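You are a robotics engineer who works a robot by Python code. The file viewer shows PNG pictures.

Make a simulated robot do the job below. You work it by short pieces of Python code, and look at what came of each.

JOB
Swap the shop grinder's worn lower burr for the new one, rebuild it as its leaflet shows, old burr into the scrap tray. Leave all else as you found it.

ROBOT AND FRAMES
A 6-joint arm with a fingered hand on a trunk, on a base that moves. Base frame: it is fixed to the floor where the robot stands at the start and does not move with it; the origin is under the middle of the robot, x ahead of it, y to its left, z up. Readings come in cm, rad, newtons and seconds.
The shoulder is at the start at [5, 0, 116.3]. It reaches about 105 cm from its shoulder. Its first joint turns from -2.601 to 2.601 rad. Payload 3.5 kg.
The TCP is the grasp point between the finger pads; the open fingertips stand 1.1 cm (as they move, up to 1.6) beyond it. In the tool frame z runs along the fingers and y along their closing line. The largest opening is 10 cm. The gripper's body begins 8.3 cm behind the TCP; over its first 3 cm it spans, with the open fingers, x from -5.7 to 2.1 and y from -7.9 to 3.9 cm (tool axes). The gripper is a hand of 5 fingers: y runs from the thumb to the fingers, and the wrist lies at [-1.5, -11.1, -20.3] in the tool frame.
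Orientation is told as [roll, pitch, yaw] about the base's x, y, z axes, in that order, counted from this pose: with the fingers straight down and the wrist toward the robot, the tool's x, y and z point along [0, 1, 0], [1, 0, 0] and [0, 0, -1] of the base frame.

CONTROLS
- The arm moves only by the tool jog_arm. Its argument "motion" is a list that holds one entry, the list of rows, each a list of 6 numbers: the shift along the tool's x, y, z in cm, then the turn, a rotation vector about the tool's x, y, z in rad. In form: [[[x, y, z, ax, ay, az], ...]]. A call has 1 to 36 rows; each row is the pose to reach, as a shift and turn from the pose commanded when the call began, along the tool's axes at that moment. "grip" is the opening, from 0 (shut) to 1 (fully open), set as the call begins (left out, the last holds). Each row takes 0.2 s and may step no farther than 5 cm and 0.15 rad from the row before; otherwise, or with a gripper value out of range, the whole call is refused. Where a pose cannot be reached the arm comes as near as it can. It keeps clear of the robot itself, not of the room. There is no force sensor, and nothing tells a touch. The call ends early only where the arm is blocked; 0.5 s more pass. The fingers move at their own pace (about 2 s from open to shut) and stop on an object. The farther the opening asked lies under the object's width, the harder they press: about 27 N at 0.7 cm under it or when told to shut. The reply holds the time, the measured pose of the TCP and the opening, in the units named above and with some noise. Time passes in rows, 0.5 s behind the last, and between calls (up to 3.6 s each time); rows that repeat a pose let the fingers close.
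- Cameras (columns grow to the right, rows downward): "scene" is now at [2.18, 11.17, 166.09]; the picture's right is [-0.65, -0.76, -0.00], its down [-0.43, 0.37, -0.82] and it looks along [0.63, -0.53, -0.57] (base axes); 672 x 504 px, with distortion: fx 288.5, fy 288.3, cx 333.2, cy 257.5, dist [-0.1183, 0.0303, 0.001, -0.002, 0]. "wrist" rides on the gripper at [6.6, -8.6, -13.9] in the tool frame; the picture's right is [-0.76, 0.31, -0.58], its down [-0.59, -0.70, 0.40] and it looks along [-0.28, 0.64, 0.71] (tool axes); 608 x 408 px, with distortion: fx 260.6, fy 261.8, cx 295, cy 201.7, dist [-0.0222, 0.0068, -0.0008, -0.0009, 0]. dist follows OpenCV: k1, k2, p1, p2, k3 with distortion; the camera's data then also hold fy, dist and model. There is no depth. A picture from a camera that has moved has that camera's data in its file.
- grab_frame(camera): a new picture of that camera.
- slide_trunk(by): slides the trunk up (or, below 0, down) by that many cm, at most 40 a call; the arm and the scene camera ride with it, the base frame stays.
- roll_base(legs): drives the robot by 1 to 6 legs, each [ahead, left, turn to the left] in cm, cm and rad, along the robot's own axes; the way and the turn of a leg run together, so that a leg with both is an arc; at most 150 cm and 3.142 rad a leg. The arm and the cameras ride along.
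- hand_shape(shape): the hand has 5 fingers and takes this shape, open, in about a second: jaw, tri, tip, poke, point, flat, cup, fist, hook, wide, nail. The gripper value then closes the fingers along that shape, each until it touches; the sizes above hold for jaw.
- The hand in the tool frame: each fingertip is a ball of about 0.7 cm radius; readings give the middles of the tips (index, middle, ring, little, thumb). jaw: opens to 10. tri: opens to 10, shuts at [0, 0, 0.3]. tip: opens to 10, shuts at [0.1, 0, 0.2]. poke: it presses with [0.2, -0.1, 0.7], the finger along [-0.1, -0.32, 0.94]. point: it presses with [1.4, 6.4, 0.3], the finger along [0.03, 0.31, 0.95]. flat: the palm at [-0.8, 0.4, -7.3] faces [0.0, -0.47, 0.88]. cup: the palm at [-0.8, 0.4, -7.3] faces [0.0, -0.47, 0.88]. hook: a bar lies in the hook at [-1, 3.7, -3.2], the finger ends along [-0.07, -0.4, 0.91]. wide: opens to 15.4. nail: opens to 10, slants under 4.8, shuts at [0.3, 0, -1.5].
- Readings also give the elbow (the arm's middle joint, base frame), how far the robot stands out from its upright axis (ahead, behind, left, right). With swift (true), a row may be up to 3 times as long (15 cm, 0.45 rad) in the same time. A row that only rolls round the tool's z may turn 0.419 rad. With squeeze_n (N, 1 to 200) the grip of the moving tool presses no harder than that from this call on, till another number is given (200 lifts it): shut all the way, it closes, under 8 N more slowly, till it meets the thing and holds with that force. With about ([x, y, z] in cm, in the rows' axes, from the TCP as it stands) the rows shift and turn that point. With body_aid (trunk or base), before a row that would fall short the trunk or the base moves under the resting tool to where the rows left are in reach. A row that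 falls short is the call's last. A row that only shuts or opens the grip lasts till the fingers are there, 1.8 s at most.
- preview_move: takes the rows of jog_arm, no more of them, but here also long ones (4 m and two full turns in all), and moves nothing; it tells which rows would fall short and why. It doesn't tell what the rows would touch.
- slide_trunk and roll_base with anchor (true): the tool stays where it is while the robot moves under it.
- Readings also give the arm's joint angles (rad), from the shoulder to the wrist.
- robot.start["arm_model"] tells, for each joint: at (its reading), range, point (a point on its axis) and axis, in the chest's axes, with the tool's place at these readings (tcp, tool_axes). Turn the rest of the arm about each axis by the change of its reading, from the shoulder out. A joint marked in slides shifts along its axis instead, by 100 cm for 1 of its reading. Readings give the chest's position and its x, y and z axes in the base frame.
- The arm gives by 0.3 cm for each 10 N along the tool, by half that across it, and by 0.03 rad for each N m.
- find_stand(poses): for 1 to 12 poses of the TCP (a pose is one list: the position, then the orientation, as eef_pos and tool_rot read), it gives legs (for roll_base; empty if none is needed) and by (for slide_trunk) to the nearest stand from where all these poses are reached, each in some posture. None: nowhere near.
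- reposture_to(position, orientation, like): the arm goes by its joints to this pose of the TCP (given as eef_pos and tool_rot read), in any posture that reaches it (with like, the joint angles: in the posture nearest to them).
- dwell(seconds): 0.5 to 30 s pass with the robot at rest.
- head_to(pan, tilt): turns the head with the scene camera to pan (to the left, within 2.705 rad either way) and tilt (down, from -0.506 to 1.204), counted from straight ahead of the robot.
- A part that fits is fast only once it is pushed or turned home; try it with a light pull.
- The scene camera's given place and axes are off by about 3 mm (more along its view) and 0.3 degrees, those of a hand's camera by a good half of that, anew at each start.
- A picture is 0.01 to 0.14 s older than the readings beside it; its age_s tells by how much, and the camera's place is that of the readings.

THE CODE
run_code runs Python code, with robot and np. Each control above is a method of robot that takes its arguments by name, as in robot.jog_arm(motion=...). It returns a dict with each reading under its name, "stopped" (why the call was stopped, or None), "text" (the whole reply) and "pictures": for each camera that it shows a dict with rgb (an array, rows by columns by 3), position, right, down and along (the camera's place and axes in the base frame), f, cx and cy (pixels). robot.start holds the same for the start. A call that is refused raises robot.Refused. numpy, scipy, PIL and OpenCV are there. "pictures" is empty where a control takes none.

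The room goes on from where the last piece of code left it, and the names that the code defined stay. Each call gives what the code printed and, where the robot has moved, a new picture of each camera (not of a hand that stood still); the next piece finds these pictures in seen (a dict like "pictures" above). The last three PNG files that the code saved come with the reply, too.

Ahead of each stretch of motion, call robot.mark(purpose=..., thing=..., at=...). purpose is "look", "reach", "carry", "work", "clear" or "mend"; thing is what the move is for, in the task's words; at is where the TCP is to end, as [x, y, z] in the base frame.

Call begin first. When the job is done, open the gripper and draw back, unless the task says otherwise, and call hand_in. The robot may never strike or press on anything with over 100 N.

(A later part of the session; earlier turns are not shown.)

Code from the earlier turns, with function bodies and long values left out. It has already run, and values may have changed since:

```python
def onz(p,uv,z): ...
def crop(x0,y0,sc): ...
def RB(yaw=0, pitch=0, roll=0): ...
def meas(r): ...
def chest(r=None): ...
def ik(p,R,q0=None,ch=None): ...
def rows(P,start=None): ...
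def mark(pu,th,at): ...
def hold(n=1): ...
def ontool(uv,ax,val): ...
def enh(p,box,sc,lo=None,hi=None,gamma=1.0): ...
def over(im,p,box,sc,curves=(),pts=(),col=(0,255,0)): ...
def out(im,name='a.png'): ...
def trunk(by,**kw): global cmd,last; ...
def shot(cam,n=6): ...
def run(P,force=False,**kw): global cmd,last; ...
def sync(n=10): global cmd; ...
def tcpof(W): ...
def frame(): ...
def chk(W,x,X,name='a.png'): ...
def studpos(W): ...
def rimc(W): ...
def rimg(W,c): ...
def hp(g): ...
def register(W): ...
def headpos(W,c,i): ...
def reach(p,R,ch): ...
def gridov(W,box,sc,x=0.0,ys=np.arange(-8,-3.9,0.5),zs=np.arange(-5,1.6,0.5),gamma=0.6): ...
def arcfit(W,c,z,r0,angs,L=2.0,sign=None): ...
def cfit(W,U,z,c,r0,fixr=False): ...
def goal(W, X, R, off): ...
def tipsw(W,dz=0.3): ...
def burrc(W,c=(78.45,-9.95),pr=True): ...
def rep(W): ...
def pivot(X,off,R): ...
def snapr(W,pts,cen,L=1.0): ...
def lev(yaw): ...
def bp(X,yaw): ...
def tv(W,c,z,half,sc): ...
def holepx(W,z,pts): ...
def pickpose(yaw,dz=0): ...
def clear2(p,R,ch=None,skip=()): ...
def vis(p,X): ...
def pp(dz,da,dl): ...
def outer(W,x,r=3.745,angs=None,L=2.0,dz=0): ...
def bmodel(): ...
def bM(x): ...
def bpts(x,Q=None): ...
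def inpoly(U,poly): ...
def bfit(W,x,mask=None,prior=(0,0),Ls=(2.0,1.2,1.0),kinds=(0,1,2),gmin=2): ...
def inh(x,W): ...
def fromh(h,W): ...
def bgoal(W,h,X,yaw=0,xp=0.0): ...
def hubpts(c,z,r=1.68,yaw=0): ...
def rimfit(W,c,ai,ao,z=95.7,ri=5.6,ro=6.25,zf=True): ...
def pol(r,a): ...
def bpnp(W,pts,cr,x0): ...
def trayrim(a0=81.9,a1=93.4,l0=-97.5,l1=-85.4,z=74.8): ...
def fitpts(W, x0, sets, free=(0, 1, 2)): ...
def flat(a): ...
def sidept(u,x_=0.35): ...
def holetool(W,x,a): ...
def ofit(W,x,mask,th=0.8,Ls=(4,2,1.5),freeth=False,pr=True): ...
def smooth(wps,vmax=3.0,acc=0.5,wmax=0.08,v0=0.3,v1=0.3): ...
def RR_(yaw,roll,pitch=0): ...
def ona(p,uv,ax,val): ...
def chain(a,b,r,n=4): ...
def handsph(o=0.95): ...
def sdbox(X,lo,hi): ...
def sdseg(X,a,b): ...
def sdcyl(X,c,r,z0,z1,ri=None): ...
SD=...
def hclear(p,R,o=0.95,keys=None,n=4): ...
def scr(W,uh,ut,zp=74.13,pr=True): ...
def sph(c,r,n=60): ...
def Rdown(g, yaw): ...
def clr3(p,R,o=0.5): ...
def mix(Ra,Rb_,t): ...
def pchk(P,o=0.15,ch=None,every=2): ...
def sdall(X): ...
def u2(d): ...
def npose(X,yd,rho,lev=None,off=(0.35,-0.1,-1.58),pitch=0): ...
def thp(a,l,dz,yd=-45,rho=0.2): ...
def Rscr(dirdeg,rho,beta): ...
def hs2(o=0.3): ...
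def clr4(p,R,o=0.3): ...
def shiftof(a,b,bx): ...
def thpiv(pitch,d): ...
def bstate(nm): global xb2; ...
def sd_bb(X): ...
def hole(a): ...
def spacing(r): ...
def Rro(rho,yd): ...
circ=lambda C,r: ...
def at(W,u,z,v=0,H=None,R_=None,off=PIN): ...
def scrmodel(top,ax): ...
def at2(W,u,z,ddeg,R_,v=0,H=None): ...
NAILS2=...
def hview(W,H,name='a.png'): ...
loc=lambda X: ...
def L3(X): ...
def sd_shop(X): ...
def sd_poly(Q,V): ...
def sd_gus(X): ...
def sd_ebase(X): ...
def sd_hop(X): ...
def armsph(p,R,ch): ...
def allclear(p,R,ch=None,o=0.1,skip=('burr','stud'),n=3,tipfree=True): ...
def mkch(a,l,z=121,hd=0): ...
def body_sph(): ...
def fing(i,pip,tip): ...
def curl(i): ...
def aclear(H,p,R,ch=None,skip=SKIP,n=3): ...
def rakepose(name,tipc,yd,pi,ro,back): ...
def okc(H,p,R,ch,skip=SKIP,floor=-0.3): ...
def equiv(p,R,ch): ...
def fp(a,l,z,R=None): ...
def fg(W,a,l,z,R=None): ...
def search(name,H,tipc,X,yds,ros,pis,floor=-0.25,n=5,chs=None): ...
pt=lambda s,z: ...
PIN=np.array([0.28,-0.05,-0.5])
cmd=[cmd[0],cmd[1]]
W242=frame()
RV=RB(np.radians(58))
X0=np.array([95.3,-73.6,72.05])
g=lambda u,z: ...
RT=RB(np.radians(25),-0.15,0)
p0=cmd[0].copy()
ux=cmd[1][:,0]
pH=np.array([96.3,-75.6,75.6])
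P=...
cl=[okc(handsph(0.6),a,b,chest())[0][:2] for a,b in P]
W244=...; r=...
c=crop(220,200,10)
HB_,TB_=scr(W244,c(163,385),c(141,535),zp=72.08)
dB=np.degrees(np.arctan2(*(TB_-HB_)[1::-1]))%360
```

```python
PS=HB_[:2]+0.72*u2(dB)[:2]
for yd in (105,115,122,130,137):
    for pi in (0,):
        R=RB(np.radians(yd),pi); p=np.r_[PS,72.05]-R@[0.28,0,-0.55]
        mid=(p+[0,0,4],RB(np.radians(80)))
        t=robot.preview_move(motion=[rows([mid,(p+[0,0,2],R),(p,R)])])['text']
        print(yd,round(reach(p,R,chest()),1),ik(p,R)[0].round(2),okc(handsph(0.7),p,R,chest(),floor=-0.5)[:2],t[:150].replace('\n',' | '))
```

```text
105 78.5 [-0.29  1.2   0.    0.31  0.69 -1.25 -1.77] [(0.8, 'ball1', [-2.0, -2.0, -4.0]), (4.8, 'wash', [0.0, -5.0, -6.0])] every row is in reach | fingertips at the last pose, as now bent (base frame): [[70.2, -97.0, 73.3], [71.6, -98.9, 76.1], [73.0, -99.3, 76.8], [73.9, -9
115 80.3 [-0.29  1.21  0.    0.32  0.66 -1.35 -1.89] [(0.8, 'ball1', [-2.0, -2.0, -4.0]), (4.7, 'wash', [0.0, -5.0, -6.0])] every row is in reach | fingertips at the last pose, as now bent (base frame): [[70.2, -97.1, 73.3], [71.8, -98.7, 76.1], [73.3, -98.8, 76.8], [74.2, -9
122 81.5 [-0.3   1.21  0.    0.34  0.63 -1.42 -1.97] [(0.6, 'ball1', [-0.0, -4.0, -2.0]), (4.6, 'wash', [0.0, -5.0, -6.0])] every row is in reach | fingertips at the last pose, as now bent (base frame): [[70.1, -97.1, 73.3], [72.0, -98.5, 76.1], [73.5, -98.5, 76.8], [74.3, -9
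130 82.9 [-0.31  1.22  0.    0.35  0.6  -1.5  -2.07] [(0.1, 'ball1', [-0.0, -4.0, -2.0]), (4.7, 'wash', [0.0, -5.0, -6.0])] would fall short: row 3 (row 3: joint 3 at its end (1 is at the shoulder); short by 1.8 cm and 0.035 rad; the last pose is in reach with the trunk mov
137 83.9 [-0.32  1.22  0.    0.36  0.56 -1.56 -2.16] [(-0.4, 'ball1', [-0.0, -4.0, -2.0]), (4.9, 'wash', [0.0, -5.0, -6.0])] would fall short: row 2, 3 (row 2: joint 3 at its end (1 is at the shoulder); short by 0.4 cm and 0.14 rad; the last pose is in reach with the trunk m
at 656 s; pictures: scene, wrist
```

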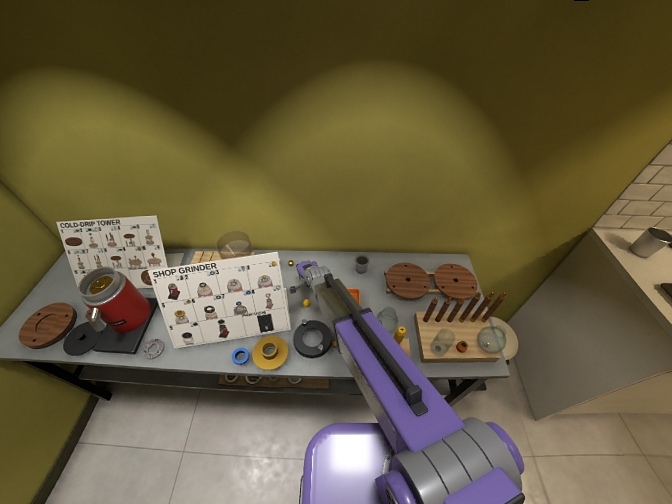

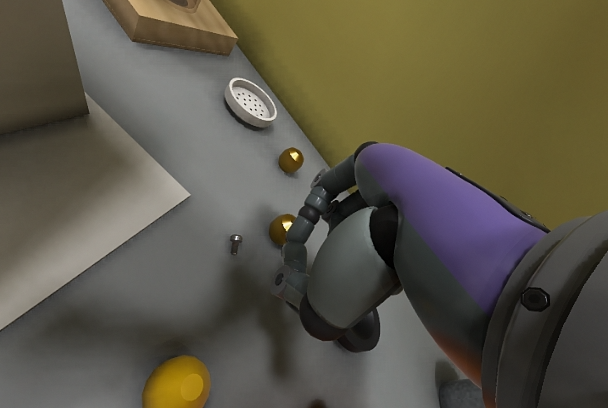

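```python
SD['ball1']=lambda X:np.linalg.norm(X-[99.75,-74.4,73.1],axis=1)-1.15
APX=HB_[:2]+1.9*u2(dB)[:2]; YD=107; RV=RB(np.radians(YD)); PS=APX-1.1*u2(YD+90)[:2]; print(APX,PS)
PINL=np.array([0.28,-0.03,-0.55])
pg,Rg=goal(W244,np.r_[PS,72.05],RV,PINL)
P=smooth([(np.array([95.9,-75.0,75.9]),mix(cmd[1],Rg,0.35)),(pg+[0,0,3.2],mix(cmd[1],Rg,0.8)),(pg+[0,0,1.3],Rg)],vmax=1.5,acc=0.4,wmax=0.14)
cl=[okc(handsph(1.5),a,b,chest())[0][:2] for a,b in P]; print(cl,okc(handsph(1.5),pg,Rg,chest(),floor=-0.5))
if min(c_[0] for c_ in cl)>0.9:
    mark('reach','screw on the bench',pg)
    r=run(P,grip=0.28); print(r['fingertips']); W245=shot('wrist',6); out(enh(W245,(255,210,325,290),12,gamma=0.8),'a.png')
```

```text
[ 94.454 -74.172] [ 95.506 -73.85 ]
[(2.1, 'shop'), (3.0, 'ball1'), (3.2, 'ball1'), (3.5, 'ball1'), (3.7, 'ball1'), (3.9, 'ball1'), (4.0, 'ball1'), (4.1, 'ball1'), (3.7, 'ball1'), (3.2, 'ball1'), (2.6, 'ball1'), (2.2, 'ball1'), (1.8, 'ball1')] [(0.6, 'ball1', [-2.0, -2.0, -4.0]), (4.0, 'wash', [0.0, -4.0, -3.0])]
t 659.4 pos [ 95.919 -73.576  72.65 ] err [ 0.095  0.135 -0.019] rerr [ 0. -1.  4.] gap 2.85 q [-0.281, 1.216, 0.0, 0.307, 0.679, -1.285, -1.794]
[[0.21, 2.07, -1.48], [-0.94, -1.15, -3.32], [-2.34, -1.52, -4.09], [-3.33, -1.53, -4.89], [0.28, -2.22, -1.46]]
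at 659 s; pictures: scene, wrist, a.png
```

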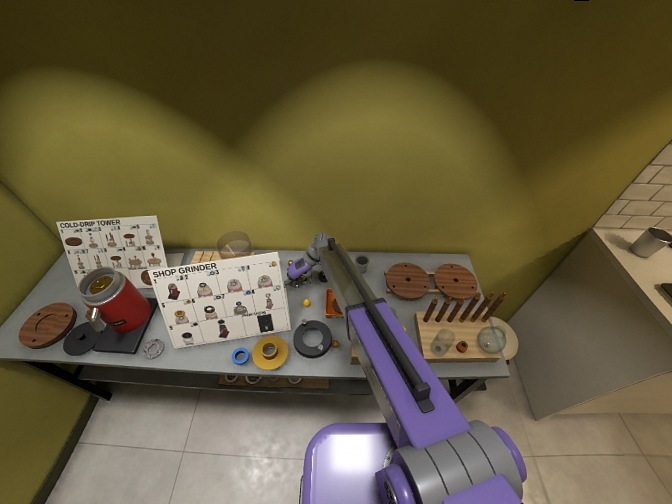

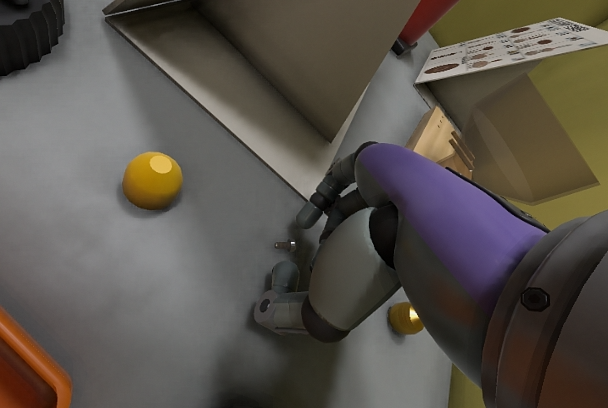

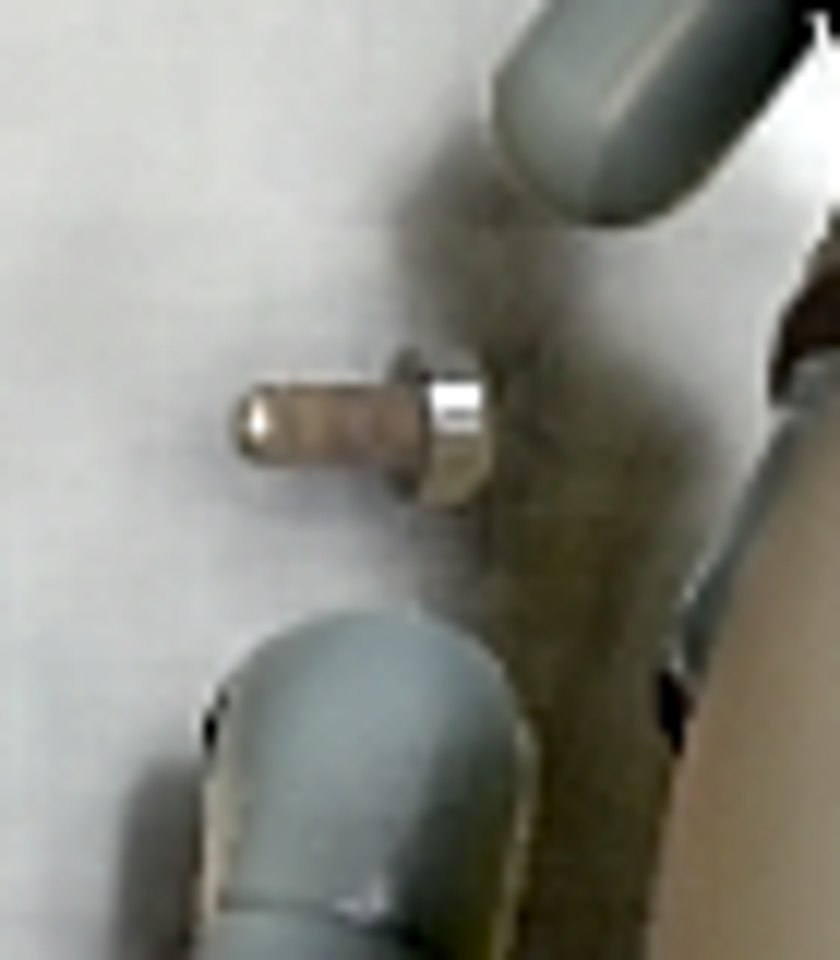

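```python
c=crop(255,210,12); HB_,TB_=scr(W245,c(445,427),c(255,425),zp=72.08)
dB=np.degrees(np.arctan2(*(TB_-HB_)[1::-1]))%360; APX=HB_[:2]+1.9*u2(dB)[:2]; PS=APX-1.12*u2(YD+90)[:2]; print(APX,PS)
pg,Rg=goal(W245,np.r_[PS,72.05],RV,PINL); print(pg,okc(handsph(1.5),pg,Rg,chest(),floor=-0.5))
r=run([(pg+[0,0,0.7],Rg),(pg+[0,0,0.25],Rg),(pg,Rg)])
r=run(hold(3),grip=0.1,squeeze_n=5); print(r['fingertips'])
W246=shot('wrist',6); out(enh(W246,(270,215,325,275),16,gamma=0.8),'a.png')
```

```text
head [ 95.998 -73.111  72.5  ] tip [ 95.225 -73.962  72.28 ] len 1.17 dir -132.0 | tool [-0.18   0.581  0.273] [0.813 0.002 0.49 ]
[ 94.72  -74.517] [ 95.791 -74.19 ]
[ 95.875 -74.071  71.394] [(0.7, 'ball1', [-2.0, -2.0, -4.0]), (3.7, 'wash', [0.0, -4.0, -3.0])]
t 660.3 pos [ 95.789 -74.125  71.46 ] err [-0.086 -0.055  0.066] rerr [-4.  4.  2.] gap 2.9 q [-0.276, 1.201, 0.0, 0.311, 0.682, -1.278, -1.798]
t 662.1 pos [ 95.799 -74.018  71.42 ] err [-0.076  0.053  0.026] rerr [-4.  4.  2.] gap 1.01 q [-0.276, 1.199, 0.0, 0.311, 0.682, -1.278, -1.796]
[[0.43, 1.32, -1.5], [-0.9, -1.18, -3.22], [-2.34, -1.66, -4.1], [-3.33, -1.53, -4.89], [0.26, -1.28, -1.53]]
at 662 s; pictures: scene, wrist, a.png
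```

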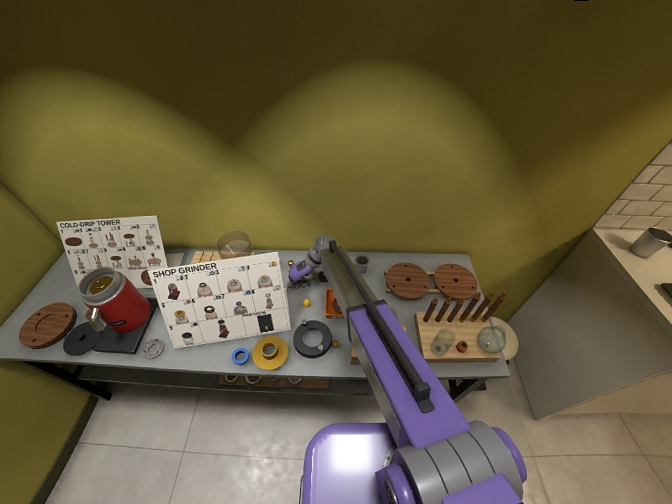

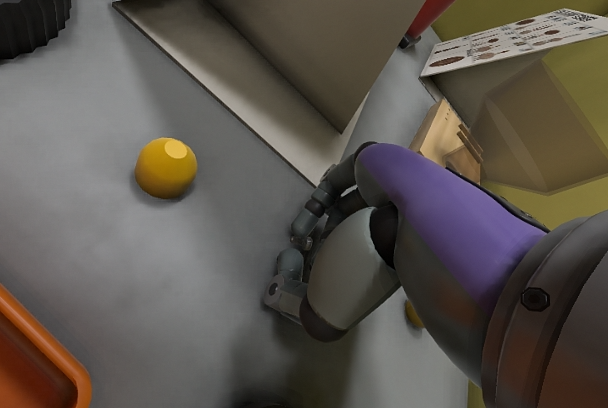

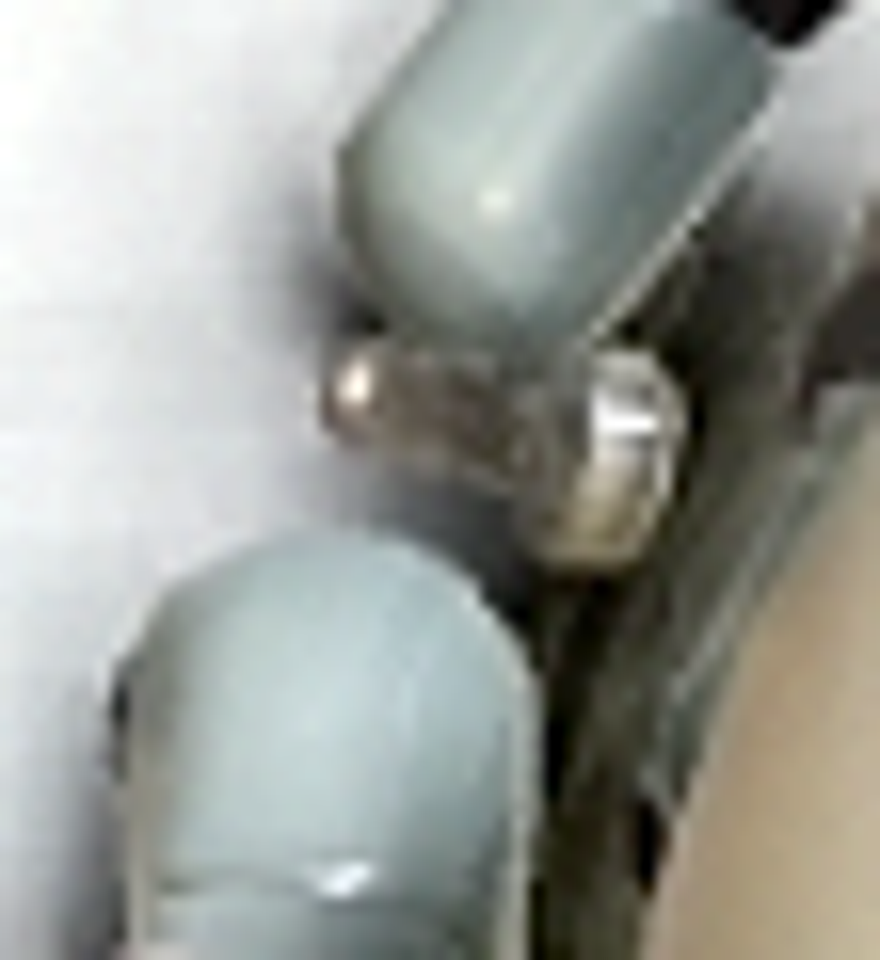

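```python
c=crop(270,215,16); HB_,TB_=scr(W246,c(600,455),c(355,392),zp=72.08)
```

```text
head [ 96.171 -73.606  72.5  ] tip [ 95.28 -74.19  72.28] len 1.09 dir -147.0 | tool [-0.491  0.476 -1.13 ] [ 0.529  0.175 -0.905]
at 662 s; pictures: none, as the robot has not moved
```

```python
R=cmd[1]; pg=cmd[0]+R@np.array([-0.1,0.08,0.18])
r=run([(pg,R)]*2)
r=run(hold(4),grip=0,squeeze_n=5); print(r['fingertips'],spacing(r))
W247=frame()
r=run([(pg+[0,0,z],R) for z in (0.6,1.3,1.9)]); print(r['fingertips'],spacing(r))
W248=frame(); bx=(262,220,322,278); out(np.hstack([enh(W247,bx,11,gamma=0.8),enh(W248,bx,11,gamma=0.8)]),'a.png')
```

```text
t 662.7 pos [ 95.889 -74.075  71.27 ] err [-0.058 -0.11   0.055] rerr [-4.  4.  2.] gap 1.02 q [-0.276, 1.199, 0.0, 0.311, 0.682, -1.278, -1.796]
t 664.1 pos [ 96.007 -74.05   71.08 ] err [ 0.059 -0.086 -0.135] rerr [-5.  4.  2.] gap 0.01 q [-0.278, 1.197, 0.0, 0.312, 0.682, -1.276, -1.796]
[[0.55, 0.37, -1.63], [-0.94, -1.37, -3.63], [-2.26, -1.8, -4.48], [-3.22, -1.7, -5.19], [0.26, -0.77, -1.63]] 1.1763077828527704
t 665.1 pos [ 95.792 -73.853  73.22 ] err [-0.155  0.112  0.105] rerr [-5.  4.  2.] gap 0.01 q [-0.279, 1.22, 0.0, 0.305, 0.679, -1.292, -1.78]
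[[0.48, 0.46, -1.62], [-0.81, -1.48, -4.44], [-2.33, -1.97, -5.32], [-3.24, -1.66, -6.1], [0.26, -0.77, -1.63]] 1.2495599225327292
at 665 s; pictures: scene, wrist, a.png
```

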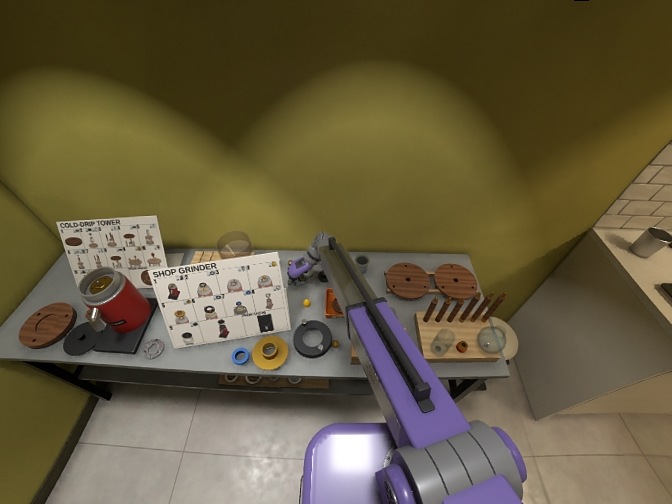

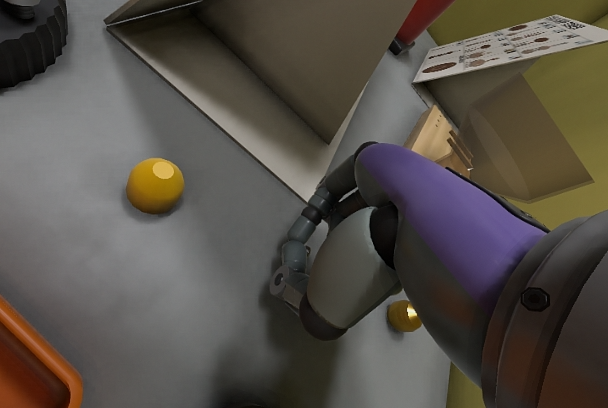

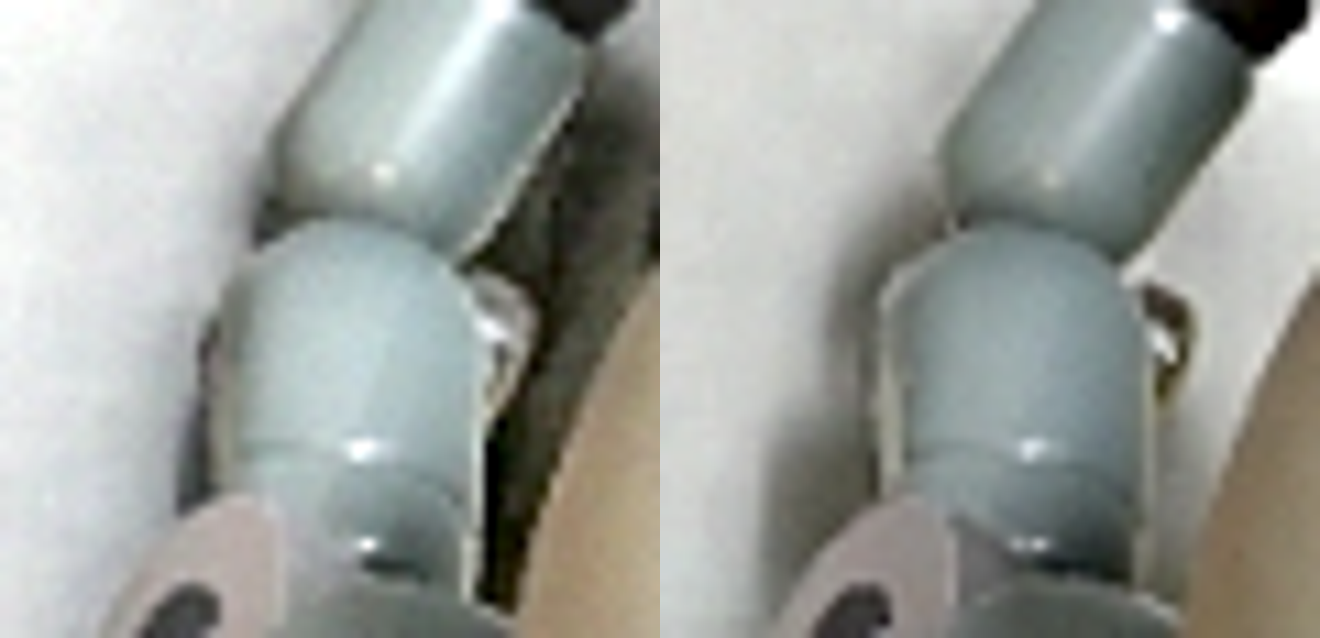

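```python
SD.update(collar=lambda X:sdcyl(X,np.array([72.5,-80.5]),6.8,72,74.8),post1=lambda X:sdcyl(X,np.array([77,-76.9]),1.2,72,77.5),post2=lambda X:sdcyl(X,np.array([68,-84]),1.2,72,77.5),
  carrier=lambda X:np.minimum(sdcyl(X,np.array([66.9,-66.9]),6.3,72,73.6),sdcyl(X,np.array([66.9,-66.9]),2.8,72,76.6)),ring=lambda X:sdcyl(X,np.array([65.2,-56.8]),3,72,74))
RA=RB(np.radians(35)); pA=np.array([90.5,-81.0,75.6])
P=smooth([(np.array([94.3,-76.5,74.8]),mix(cmd[1],RA,0.35)),(pA,RA)],vmax=1.5,acc=0.3,wmax=0.11)
cl=[okc(handsph(0.1),a,b,chest())[0][:2] for a,b in P]; print(cl)
ch4=mkch(7.5,-62,120.4)
print([(round(reach(pA,RA,c_),1),okc(handsph(0.1),pA,RA,c_)[0][:2]) for c_ in [mkch(25-17.5*t,-106+44*t,120.4) for t in (0,.25,.5,.75,1)]])
if min(c_[0] for c_ in cl)>1:
    mark('carry','screw to the new burr',(65.6,-27,72.5))
    r=run(P); print(r['fingertips'],spacing(r))
    W249=frame(); out(np.hstack([enh(W248,bx,11,gamma=0.8),enh(W249,bx,11,gamma=0.8)]),'a.png')
```

```text
[(2.4, 'ball1'), (2.7, 'ball1'), (3.2, 'ball1'), (3.8, 'ball1'), (4.0, 'ball1'), (4.1, 'cap'), (3.8, 'cap'), (3.6, 'cap'), (3.3, 'cap'), (3.1, 'cap'), (3.0, 'cap'), (3.0, 'cap'), (2.8, 'tray'), (2.8, 'tray'), (2.7, 'tray')]
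[(np.float64(60.2), (2.7, 'tray')), (np.float64(62.0), (2.7, 'tray')), (np.float64(65.9), (2.7, 'tray')), (np.float64(71.5), (2.7, 'tray')), (np.float64(78.6), (2.7, 'tray'))]
t 668.5 pos [ 90.402 -80.936  75.59 ] err [-0.098  0.064 -0.01 ] rerr [-5.  0.  0.] gap 0.01 q [-0.3, 1.152, 0.0, 0.12, 0.332, -0.552, -0.52]
[[0.5, 0.39, -1.58], [-0.78, -1.58, -4.6], [-2.33, -1.97, -5.32], [-3.24, -1.66, -6.1], [0.26, -0.77, -1.63]] 1.1856221995222593
at 668 s; pictures: scene, wrist, a.png
```

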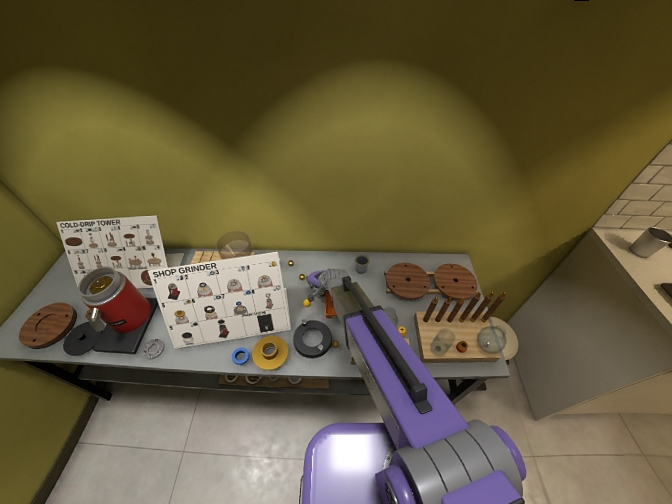

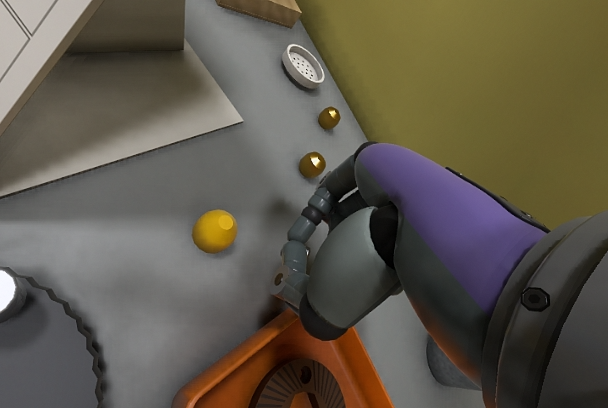

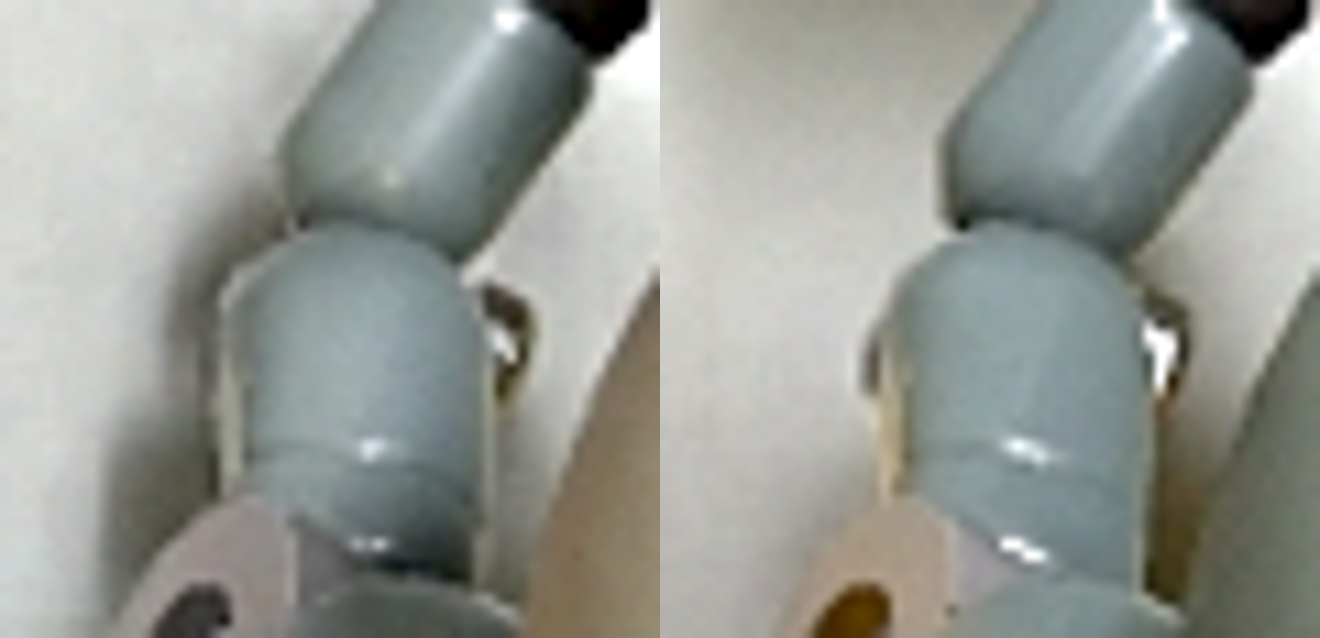

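```python
r=robot.roll_base(legs=[[-16.0,44.3,0.0]],anchor=True); last=r; print(r['stopped'],r['t'],spacing(r))
mp,mR=meas(r); print(mp-cmd[0],chest()[0]); cmd=[mp,mR]; sync()
W250=frame(); out(np.hstack([enh(W249,bx,11,gamma=0.8),enh(W250,bx,11,gamma=0.8)]),'a.png')
print('cap shift',shiftof)
```

```text
None 678.2 1.2195490970026586
[-0.669 -1.774 -0.15 ] [  7.864 -63.022 120.42 ]
sync shift [-0.051  0.075  0.167] mrad [ 2.2 -1.8  2.2] rms 0.026
cap shift <function shiftof at 0x7fccdaa6d580>
at 678 s; pictures: scene, wrist, a.png
```

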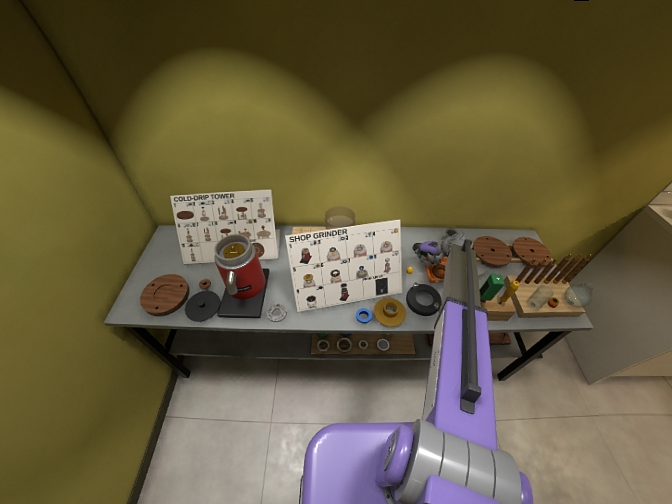

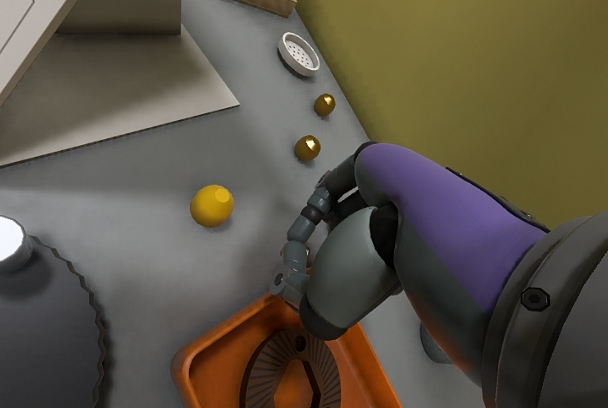

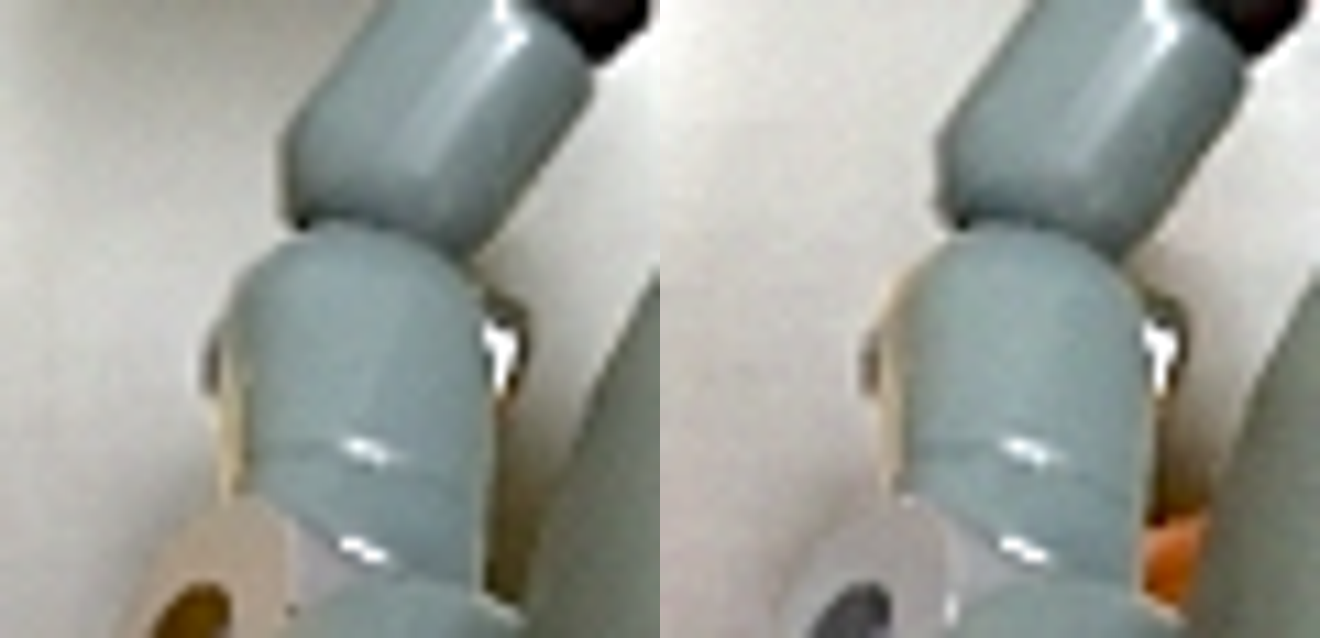

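```python
print('cap',onz(W250,(212,206),73.5),'corner',loc(onz(W250,(240,105),72.3)))
RI=RB(np.radians(55))
wp=[(np.array([87.5,-82.3,78.5]),RA),(np.array([79,-81,80.3]),RB(0.5)),(np.array([70.5,-72,79.6]),RB(0.45)),(np.array([66.3,-58,77.5]),RB(0.5)),(np.array([64.3,-43,76.3]),RB(0.6)),(np.array([63.8,-33,75.8]),RB(0.8)),(np.array([64.6,-28.0,75.3]),RI)]
P=smooth(wp,vmax=3.0,acc=0.35,wmax=0.08)
cl=[aclear(handsph(0.1),a,b,skip=('burr','stud'),n=1)[0][:2] for a,b in P]; print(len(P),cl,[round(reach(a,b,chest())) for a,b in P[::3]])
if min(c_[0] for c_ in cl)>1.2:
    r=run(P); print(r['fingertips'],spacing(r))
    W251=shot('wrist',5); out(np.hstack([enh(W250,bx,11,gamma=0.8),enh(W251,bx,11,gamma=0.8)]),'a.png')
```

```text
cap [ 87.119 -77.965  73.5  ] corner [42.34 18.9  72.3 ]
31 [(2.6, 'tray'), (3.3, 'tray'), (4.1, 'tray'), (5.0, 'tray'), (5.7, 'tray'), (5.6, 'drv'), (5.2, 'drv'), (4.2, 'post1'), (3.5, 'post1'), (3.6, 'post1'), (4.7, 'shop'), (4.8, 'carrier'), (3.4, 'carrier'), (3.0, 'carrier'), (2.5, 'carrier'), (3.3, 'carrier'), (4.2, 'ring'), (4.0, 'ring'), (3.9, 'ring'), (4.3, 'shop'), (3.9, 'shop'), (3.5, 'shop'), (3.2, 'shop'), (2.8, 'shop'), (2.5, 'shop'), (2.1, 'shop'), (1.6, 'shop'), (1.0, 'shop'), (0.9, 'shop'), (1.2, 'shop'), (1.4, 'shop')] [77, 75, 68, 59, 53, 50, 50, 51, 54, 57, 58]
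at 678 s; pictures: none, as the robot has not moved
```

```python
wp=[(np.array([87.5,-82.3,78.5]),RA),(np.array([79,-81,80.3]),RB(0.5)),(np.array([70.5,-72,79.6]),RB(0.45)),(np.array([66.0,-58,77.5]),RB(0.45)),(np.array([64.0,-43,76.3]),RB(0.45)),(np.array([63.2,-33,75.8]),RB(0.55)),(np.array([64.2,-26.6,75.3]),RB(np.radians(50)))]
P=smooth(wp,vmax=3.0,acc=0.35,wmax=0.08)
cl=[aclear(handsph(0.1),a,b,skip=('burr','stud'),n=1)[0][:2] for a,b in P]; print(len(P),cl[-10:])
if min(c_[0] for c_ in cl)>1.4:
    r=run(P); print(r['fingertips'],spacing(r))
    W251=shot('wrist',5); out(np.hstack([enh(W250,bx,11,gamma=0.8),enh(W251,bx,11,gamma=0.8)]),'a.png')
```

```text
33 [(2.8, 'shop'), (2.4, 'shop'), (2.6, 'shop'), (2.1, 'shop'), (1.9, 'shop'), (1.5, 'shop'), (1.6, 'shop'), (2.0, 'shop'), (2.3, 'shop'), (2.5, 'shop')]
t 685.2 pos [ 64.352 -26.764  75.38 ] err [ 0.152 -0.164  0.08 ] rerr [4. 0. 1.] gap 0.01 q [-0.515, 1.131, 0.0, 0.101, 0.408, -0.55, -0.63]
[[0.52, 0.42, -1.69], [-0.78, -1.58, -4.6], [-2.33, -1.97, -5.32], [-3.24, -1.66, -6.1], [0.26, -0.77, -1.63]] 1.2195490970026586
at 685 s; pictures: scene, wrist, a.png
```

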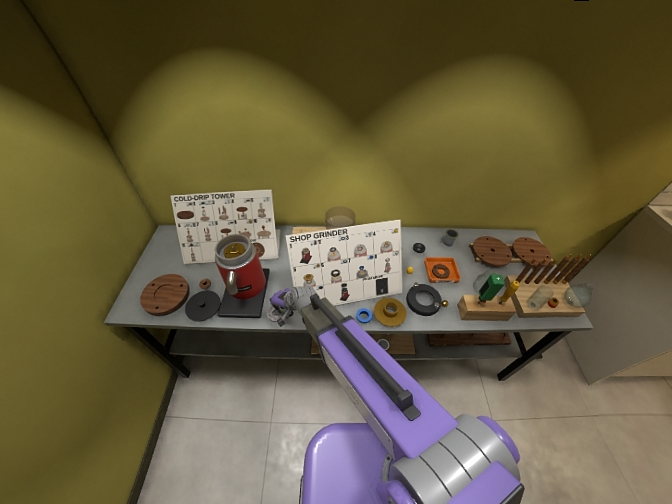

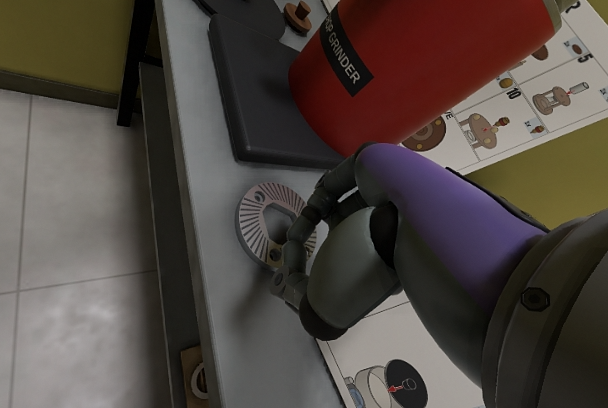

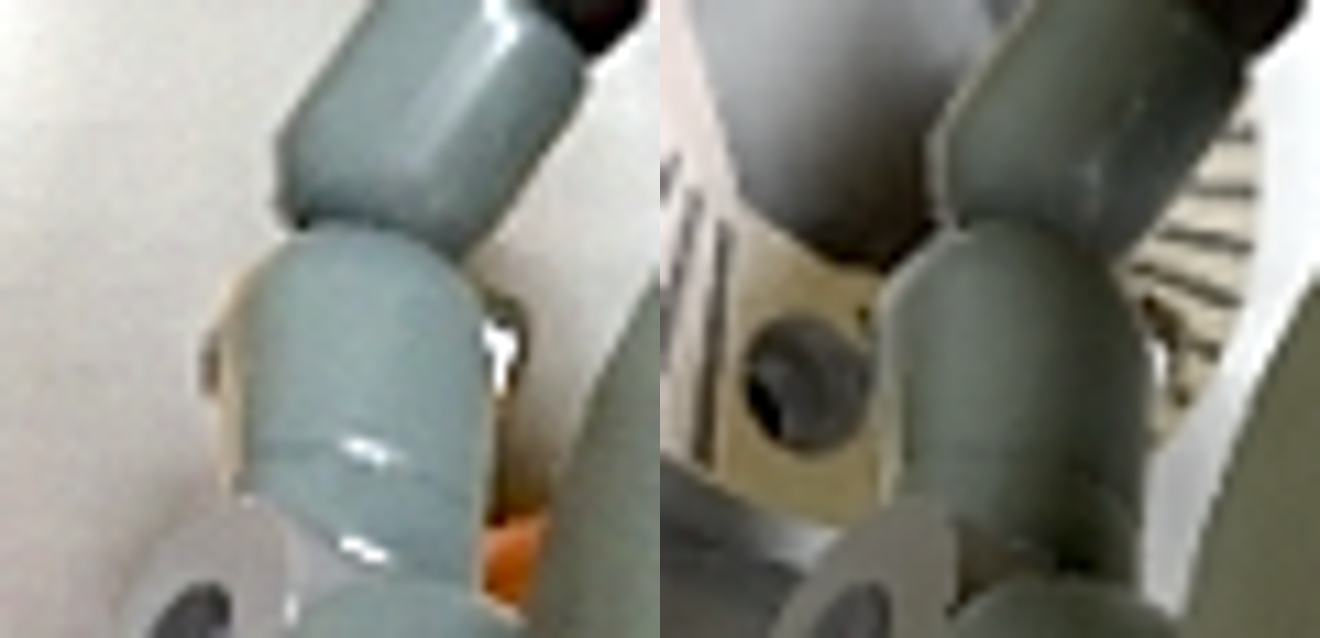

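```python
xs=np.array([66.3,-23.8,72.7,0,0,np.radians(2)])
h1=onz(W251,(262+(808-660)/11-.5,220+385/11-.5),72.7); print(h1,bpts(xs,np.array([pol(2.81,-120)]))[0])
xs[:2]+=(h1-bpts(xs,np.array([pol(2.81,-120)]))[0])[:2]
x1=bfit(W251,xs,mask=[NAILS2],prior=(30,3),Ls=(3,2,1.2,1.0)); xB=x1.copy(); xB[3:5]=0; H1=hole(-120); print(H1)
for y in (-0.2,-0.1,0): print(ontool((303.2,252),1,y))
RI=RB(np.radians(50)); HD=np.array([-0.58,-0.12,-0.6])
pg,Rg=goal(W251,H1-1.03*RI[:,0]+[0,0,0.475],RI,HD)
P=smooth([(pg+[0,0,1.3],Rg),(pg+[0,0,0.45],Rg)],vmax=0.9,acc=0.25,v1=0.2)
cl=[aclear(handsph(0.1),a,b,skip=('burr','stud','bb','bench'),n=1)[0][:2] for a,b in P]; print(cl,pg)
if min(c_[0] for c_ in cl)>0.7:
    r=run(P); W252=shot('wrist',8); out(enh(W252,(265,215,325,280),15,gamma=0.7),'a.png')
    x1=bfit(W252,x1,mask=[NAILS2],prior=(30,3),Ls=(3,2,1.2,1.0)); xB=x1.copy(); xB[3:5]=0; H1=hole(-120); pt_,Rt=tcpof(W252); print('hole in tool',Rt.T@(H1-pt_))
    b_=np.array((225,165,345,285)); out(over(enh(W252,tuple(b_),8,gamma=0.7),W252,b_,8,curves=[bpts(x1)]),'b.png')
```

```text
[ 64.984 -26.429  72.7  ] [ 64.981 -26.281  72.7  ]
bfit [ 66.254 -23.928  72.717] tilt [ 0.2 -0.3] yaw 2.4 n 77 rms 0.3
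[ 64.953 -26.419  72.717]
[-0.499 -0.2   -1.031]
[-0.581 -0.1   -0.883]
[-0.662  0.    -0.734]
[(2.3, 'shop'), (2.2, 'shop'), (2.0, 'shop'), (1.9, 'shop'), (1.7, 'shop'), (1.7, 'shop')] [ 65.321 -26.48   72.37 ]
t 686.8 pos [ 65.281 -26.729  72.83 ] err [-0.04  -0.249  0.01 ] rerr [-1. -2. -2.] gap 0.01 q [-0.51, 1.101, 0.0, 0.122, 0.419, -0.52, -0.654]
bfit [ 66.351 -23.892  72.587] tilt [ 0.2 -0.3] yaw 2.1 n 72 rms 0.29
hole in tool [ 0.488 -0.062  0.349]
at 687 s; pictures: scene, wrist, a.png, b.png
```

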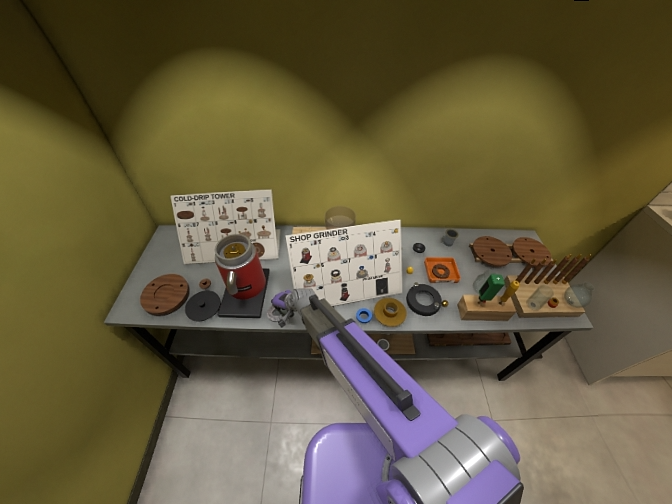

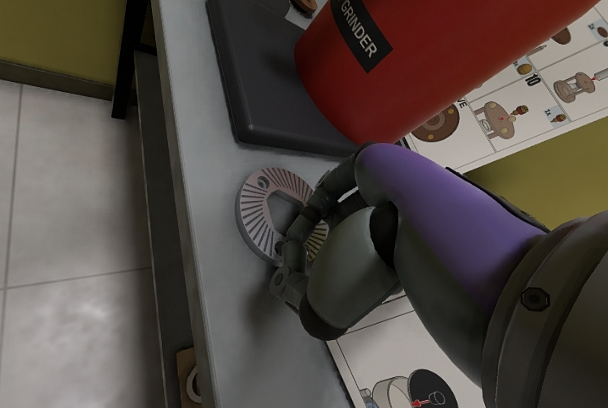

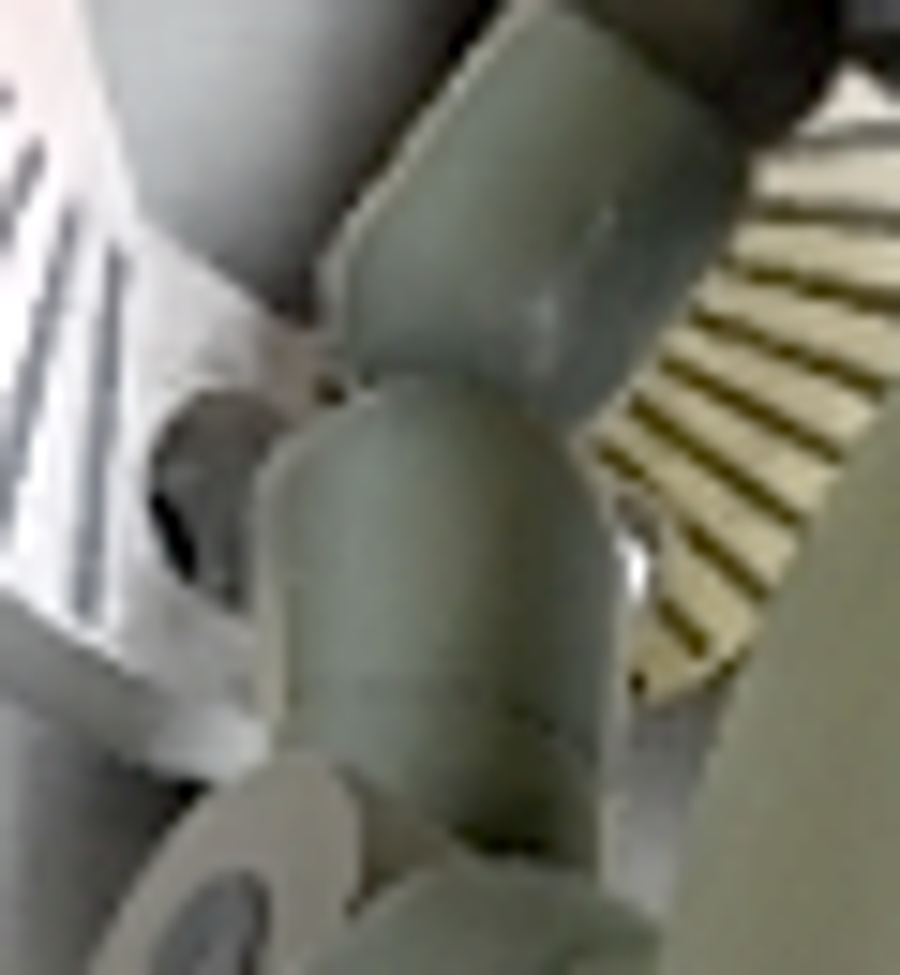

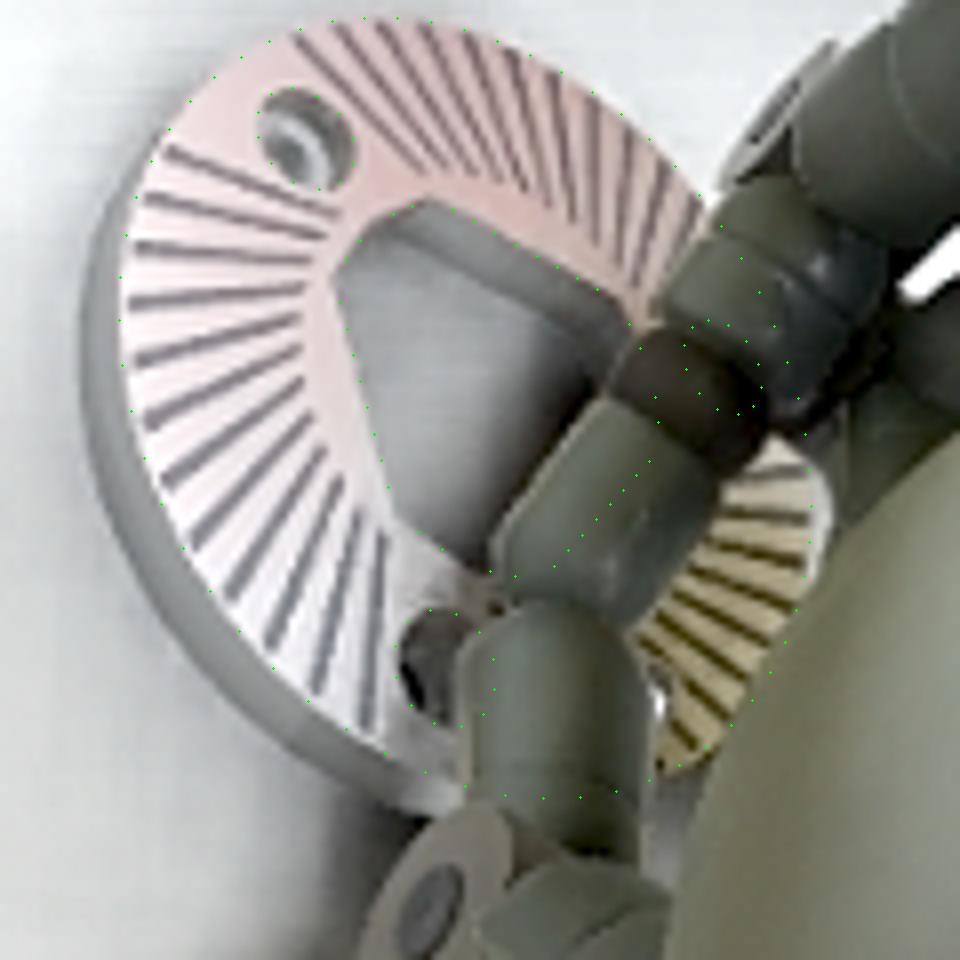

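```python
R=cmd[1]; pg=cmd[0]+R@np.array([0.04,0.03,0.66])
mark('work','screw into the new burr',pg)
r=run([(cmd[0]+R@np.array([0.03,0.02,0.35]),R),(pg,R),(pg,R)])
W253=frame()
r=run(hold(3),grip=0.14); print(r['fingertips'])
W254=shot('wrist',8); bx=(268,215,323,275); out(np.hstack([enh(W253,bx,12,gamma=0.7),enh(W254,bx,12,gamma=0.7)]),'a.png')
```

```text
t 687.7 pos [ 65.451 -26.459  72.22 ] err [ 0.139 -0.027  0.06 ] rerr [-1. -2. -2.] gap 0.01 q [-0.513, 1.093, 0.0, 0.126, 0.419, -0.511, -0.656]
t 689.5 pos [ 65.461 -26.457  72.23 ] err [ 0.149 -0.024  0.07 ] rerr [-1. -2. -2.] gap 1.45 q [-0.513, 1.094, 0.0, 0.126, 0.419, -0.511, -0.656]
[[0.3, 1.5, -1.41], [-0.83, -1.11, -3.24], [-2.27, -1.67, -4.15], [-3.32, -1.67, -4.87], [0.27, -1.54, -1.52]]
at 690 s; pictures: scene, wrist, a.png
```

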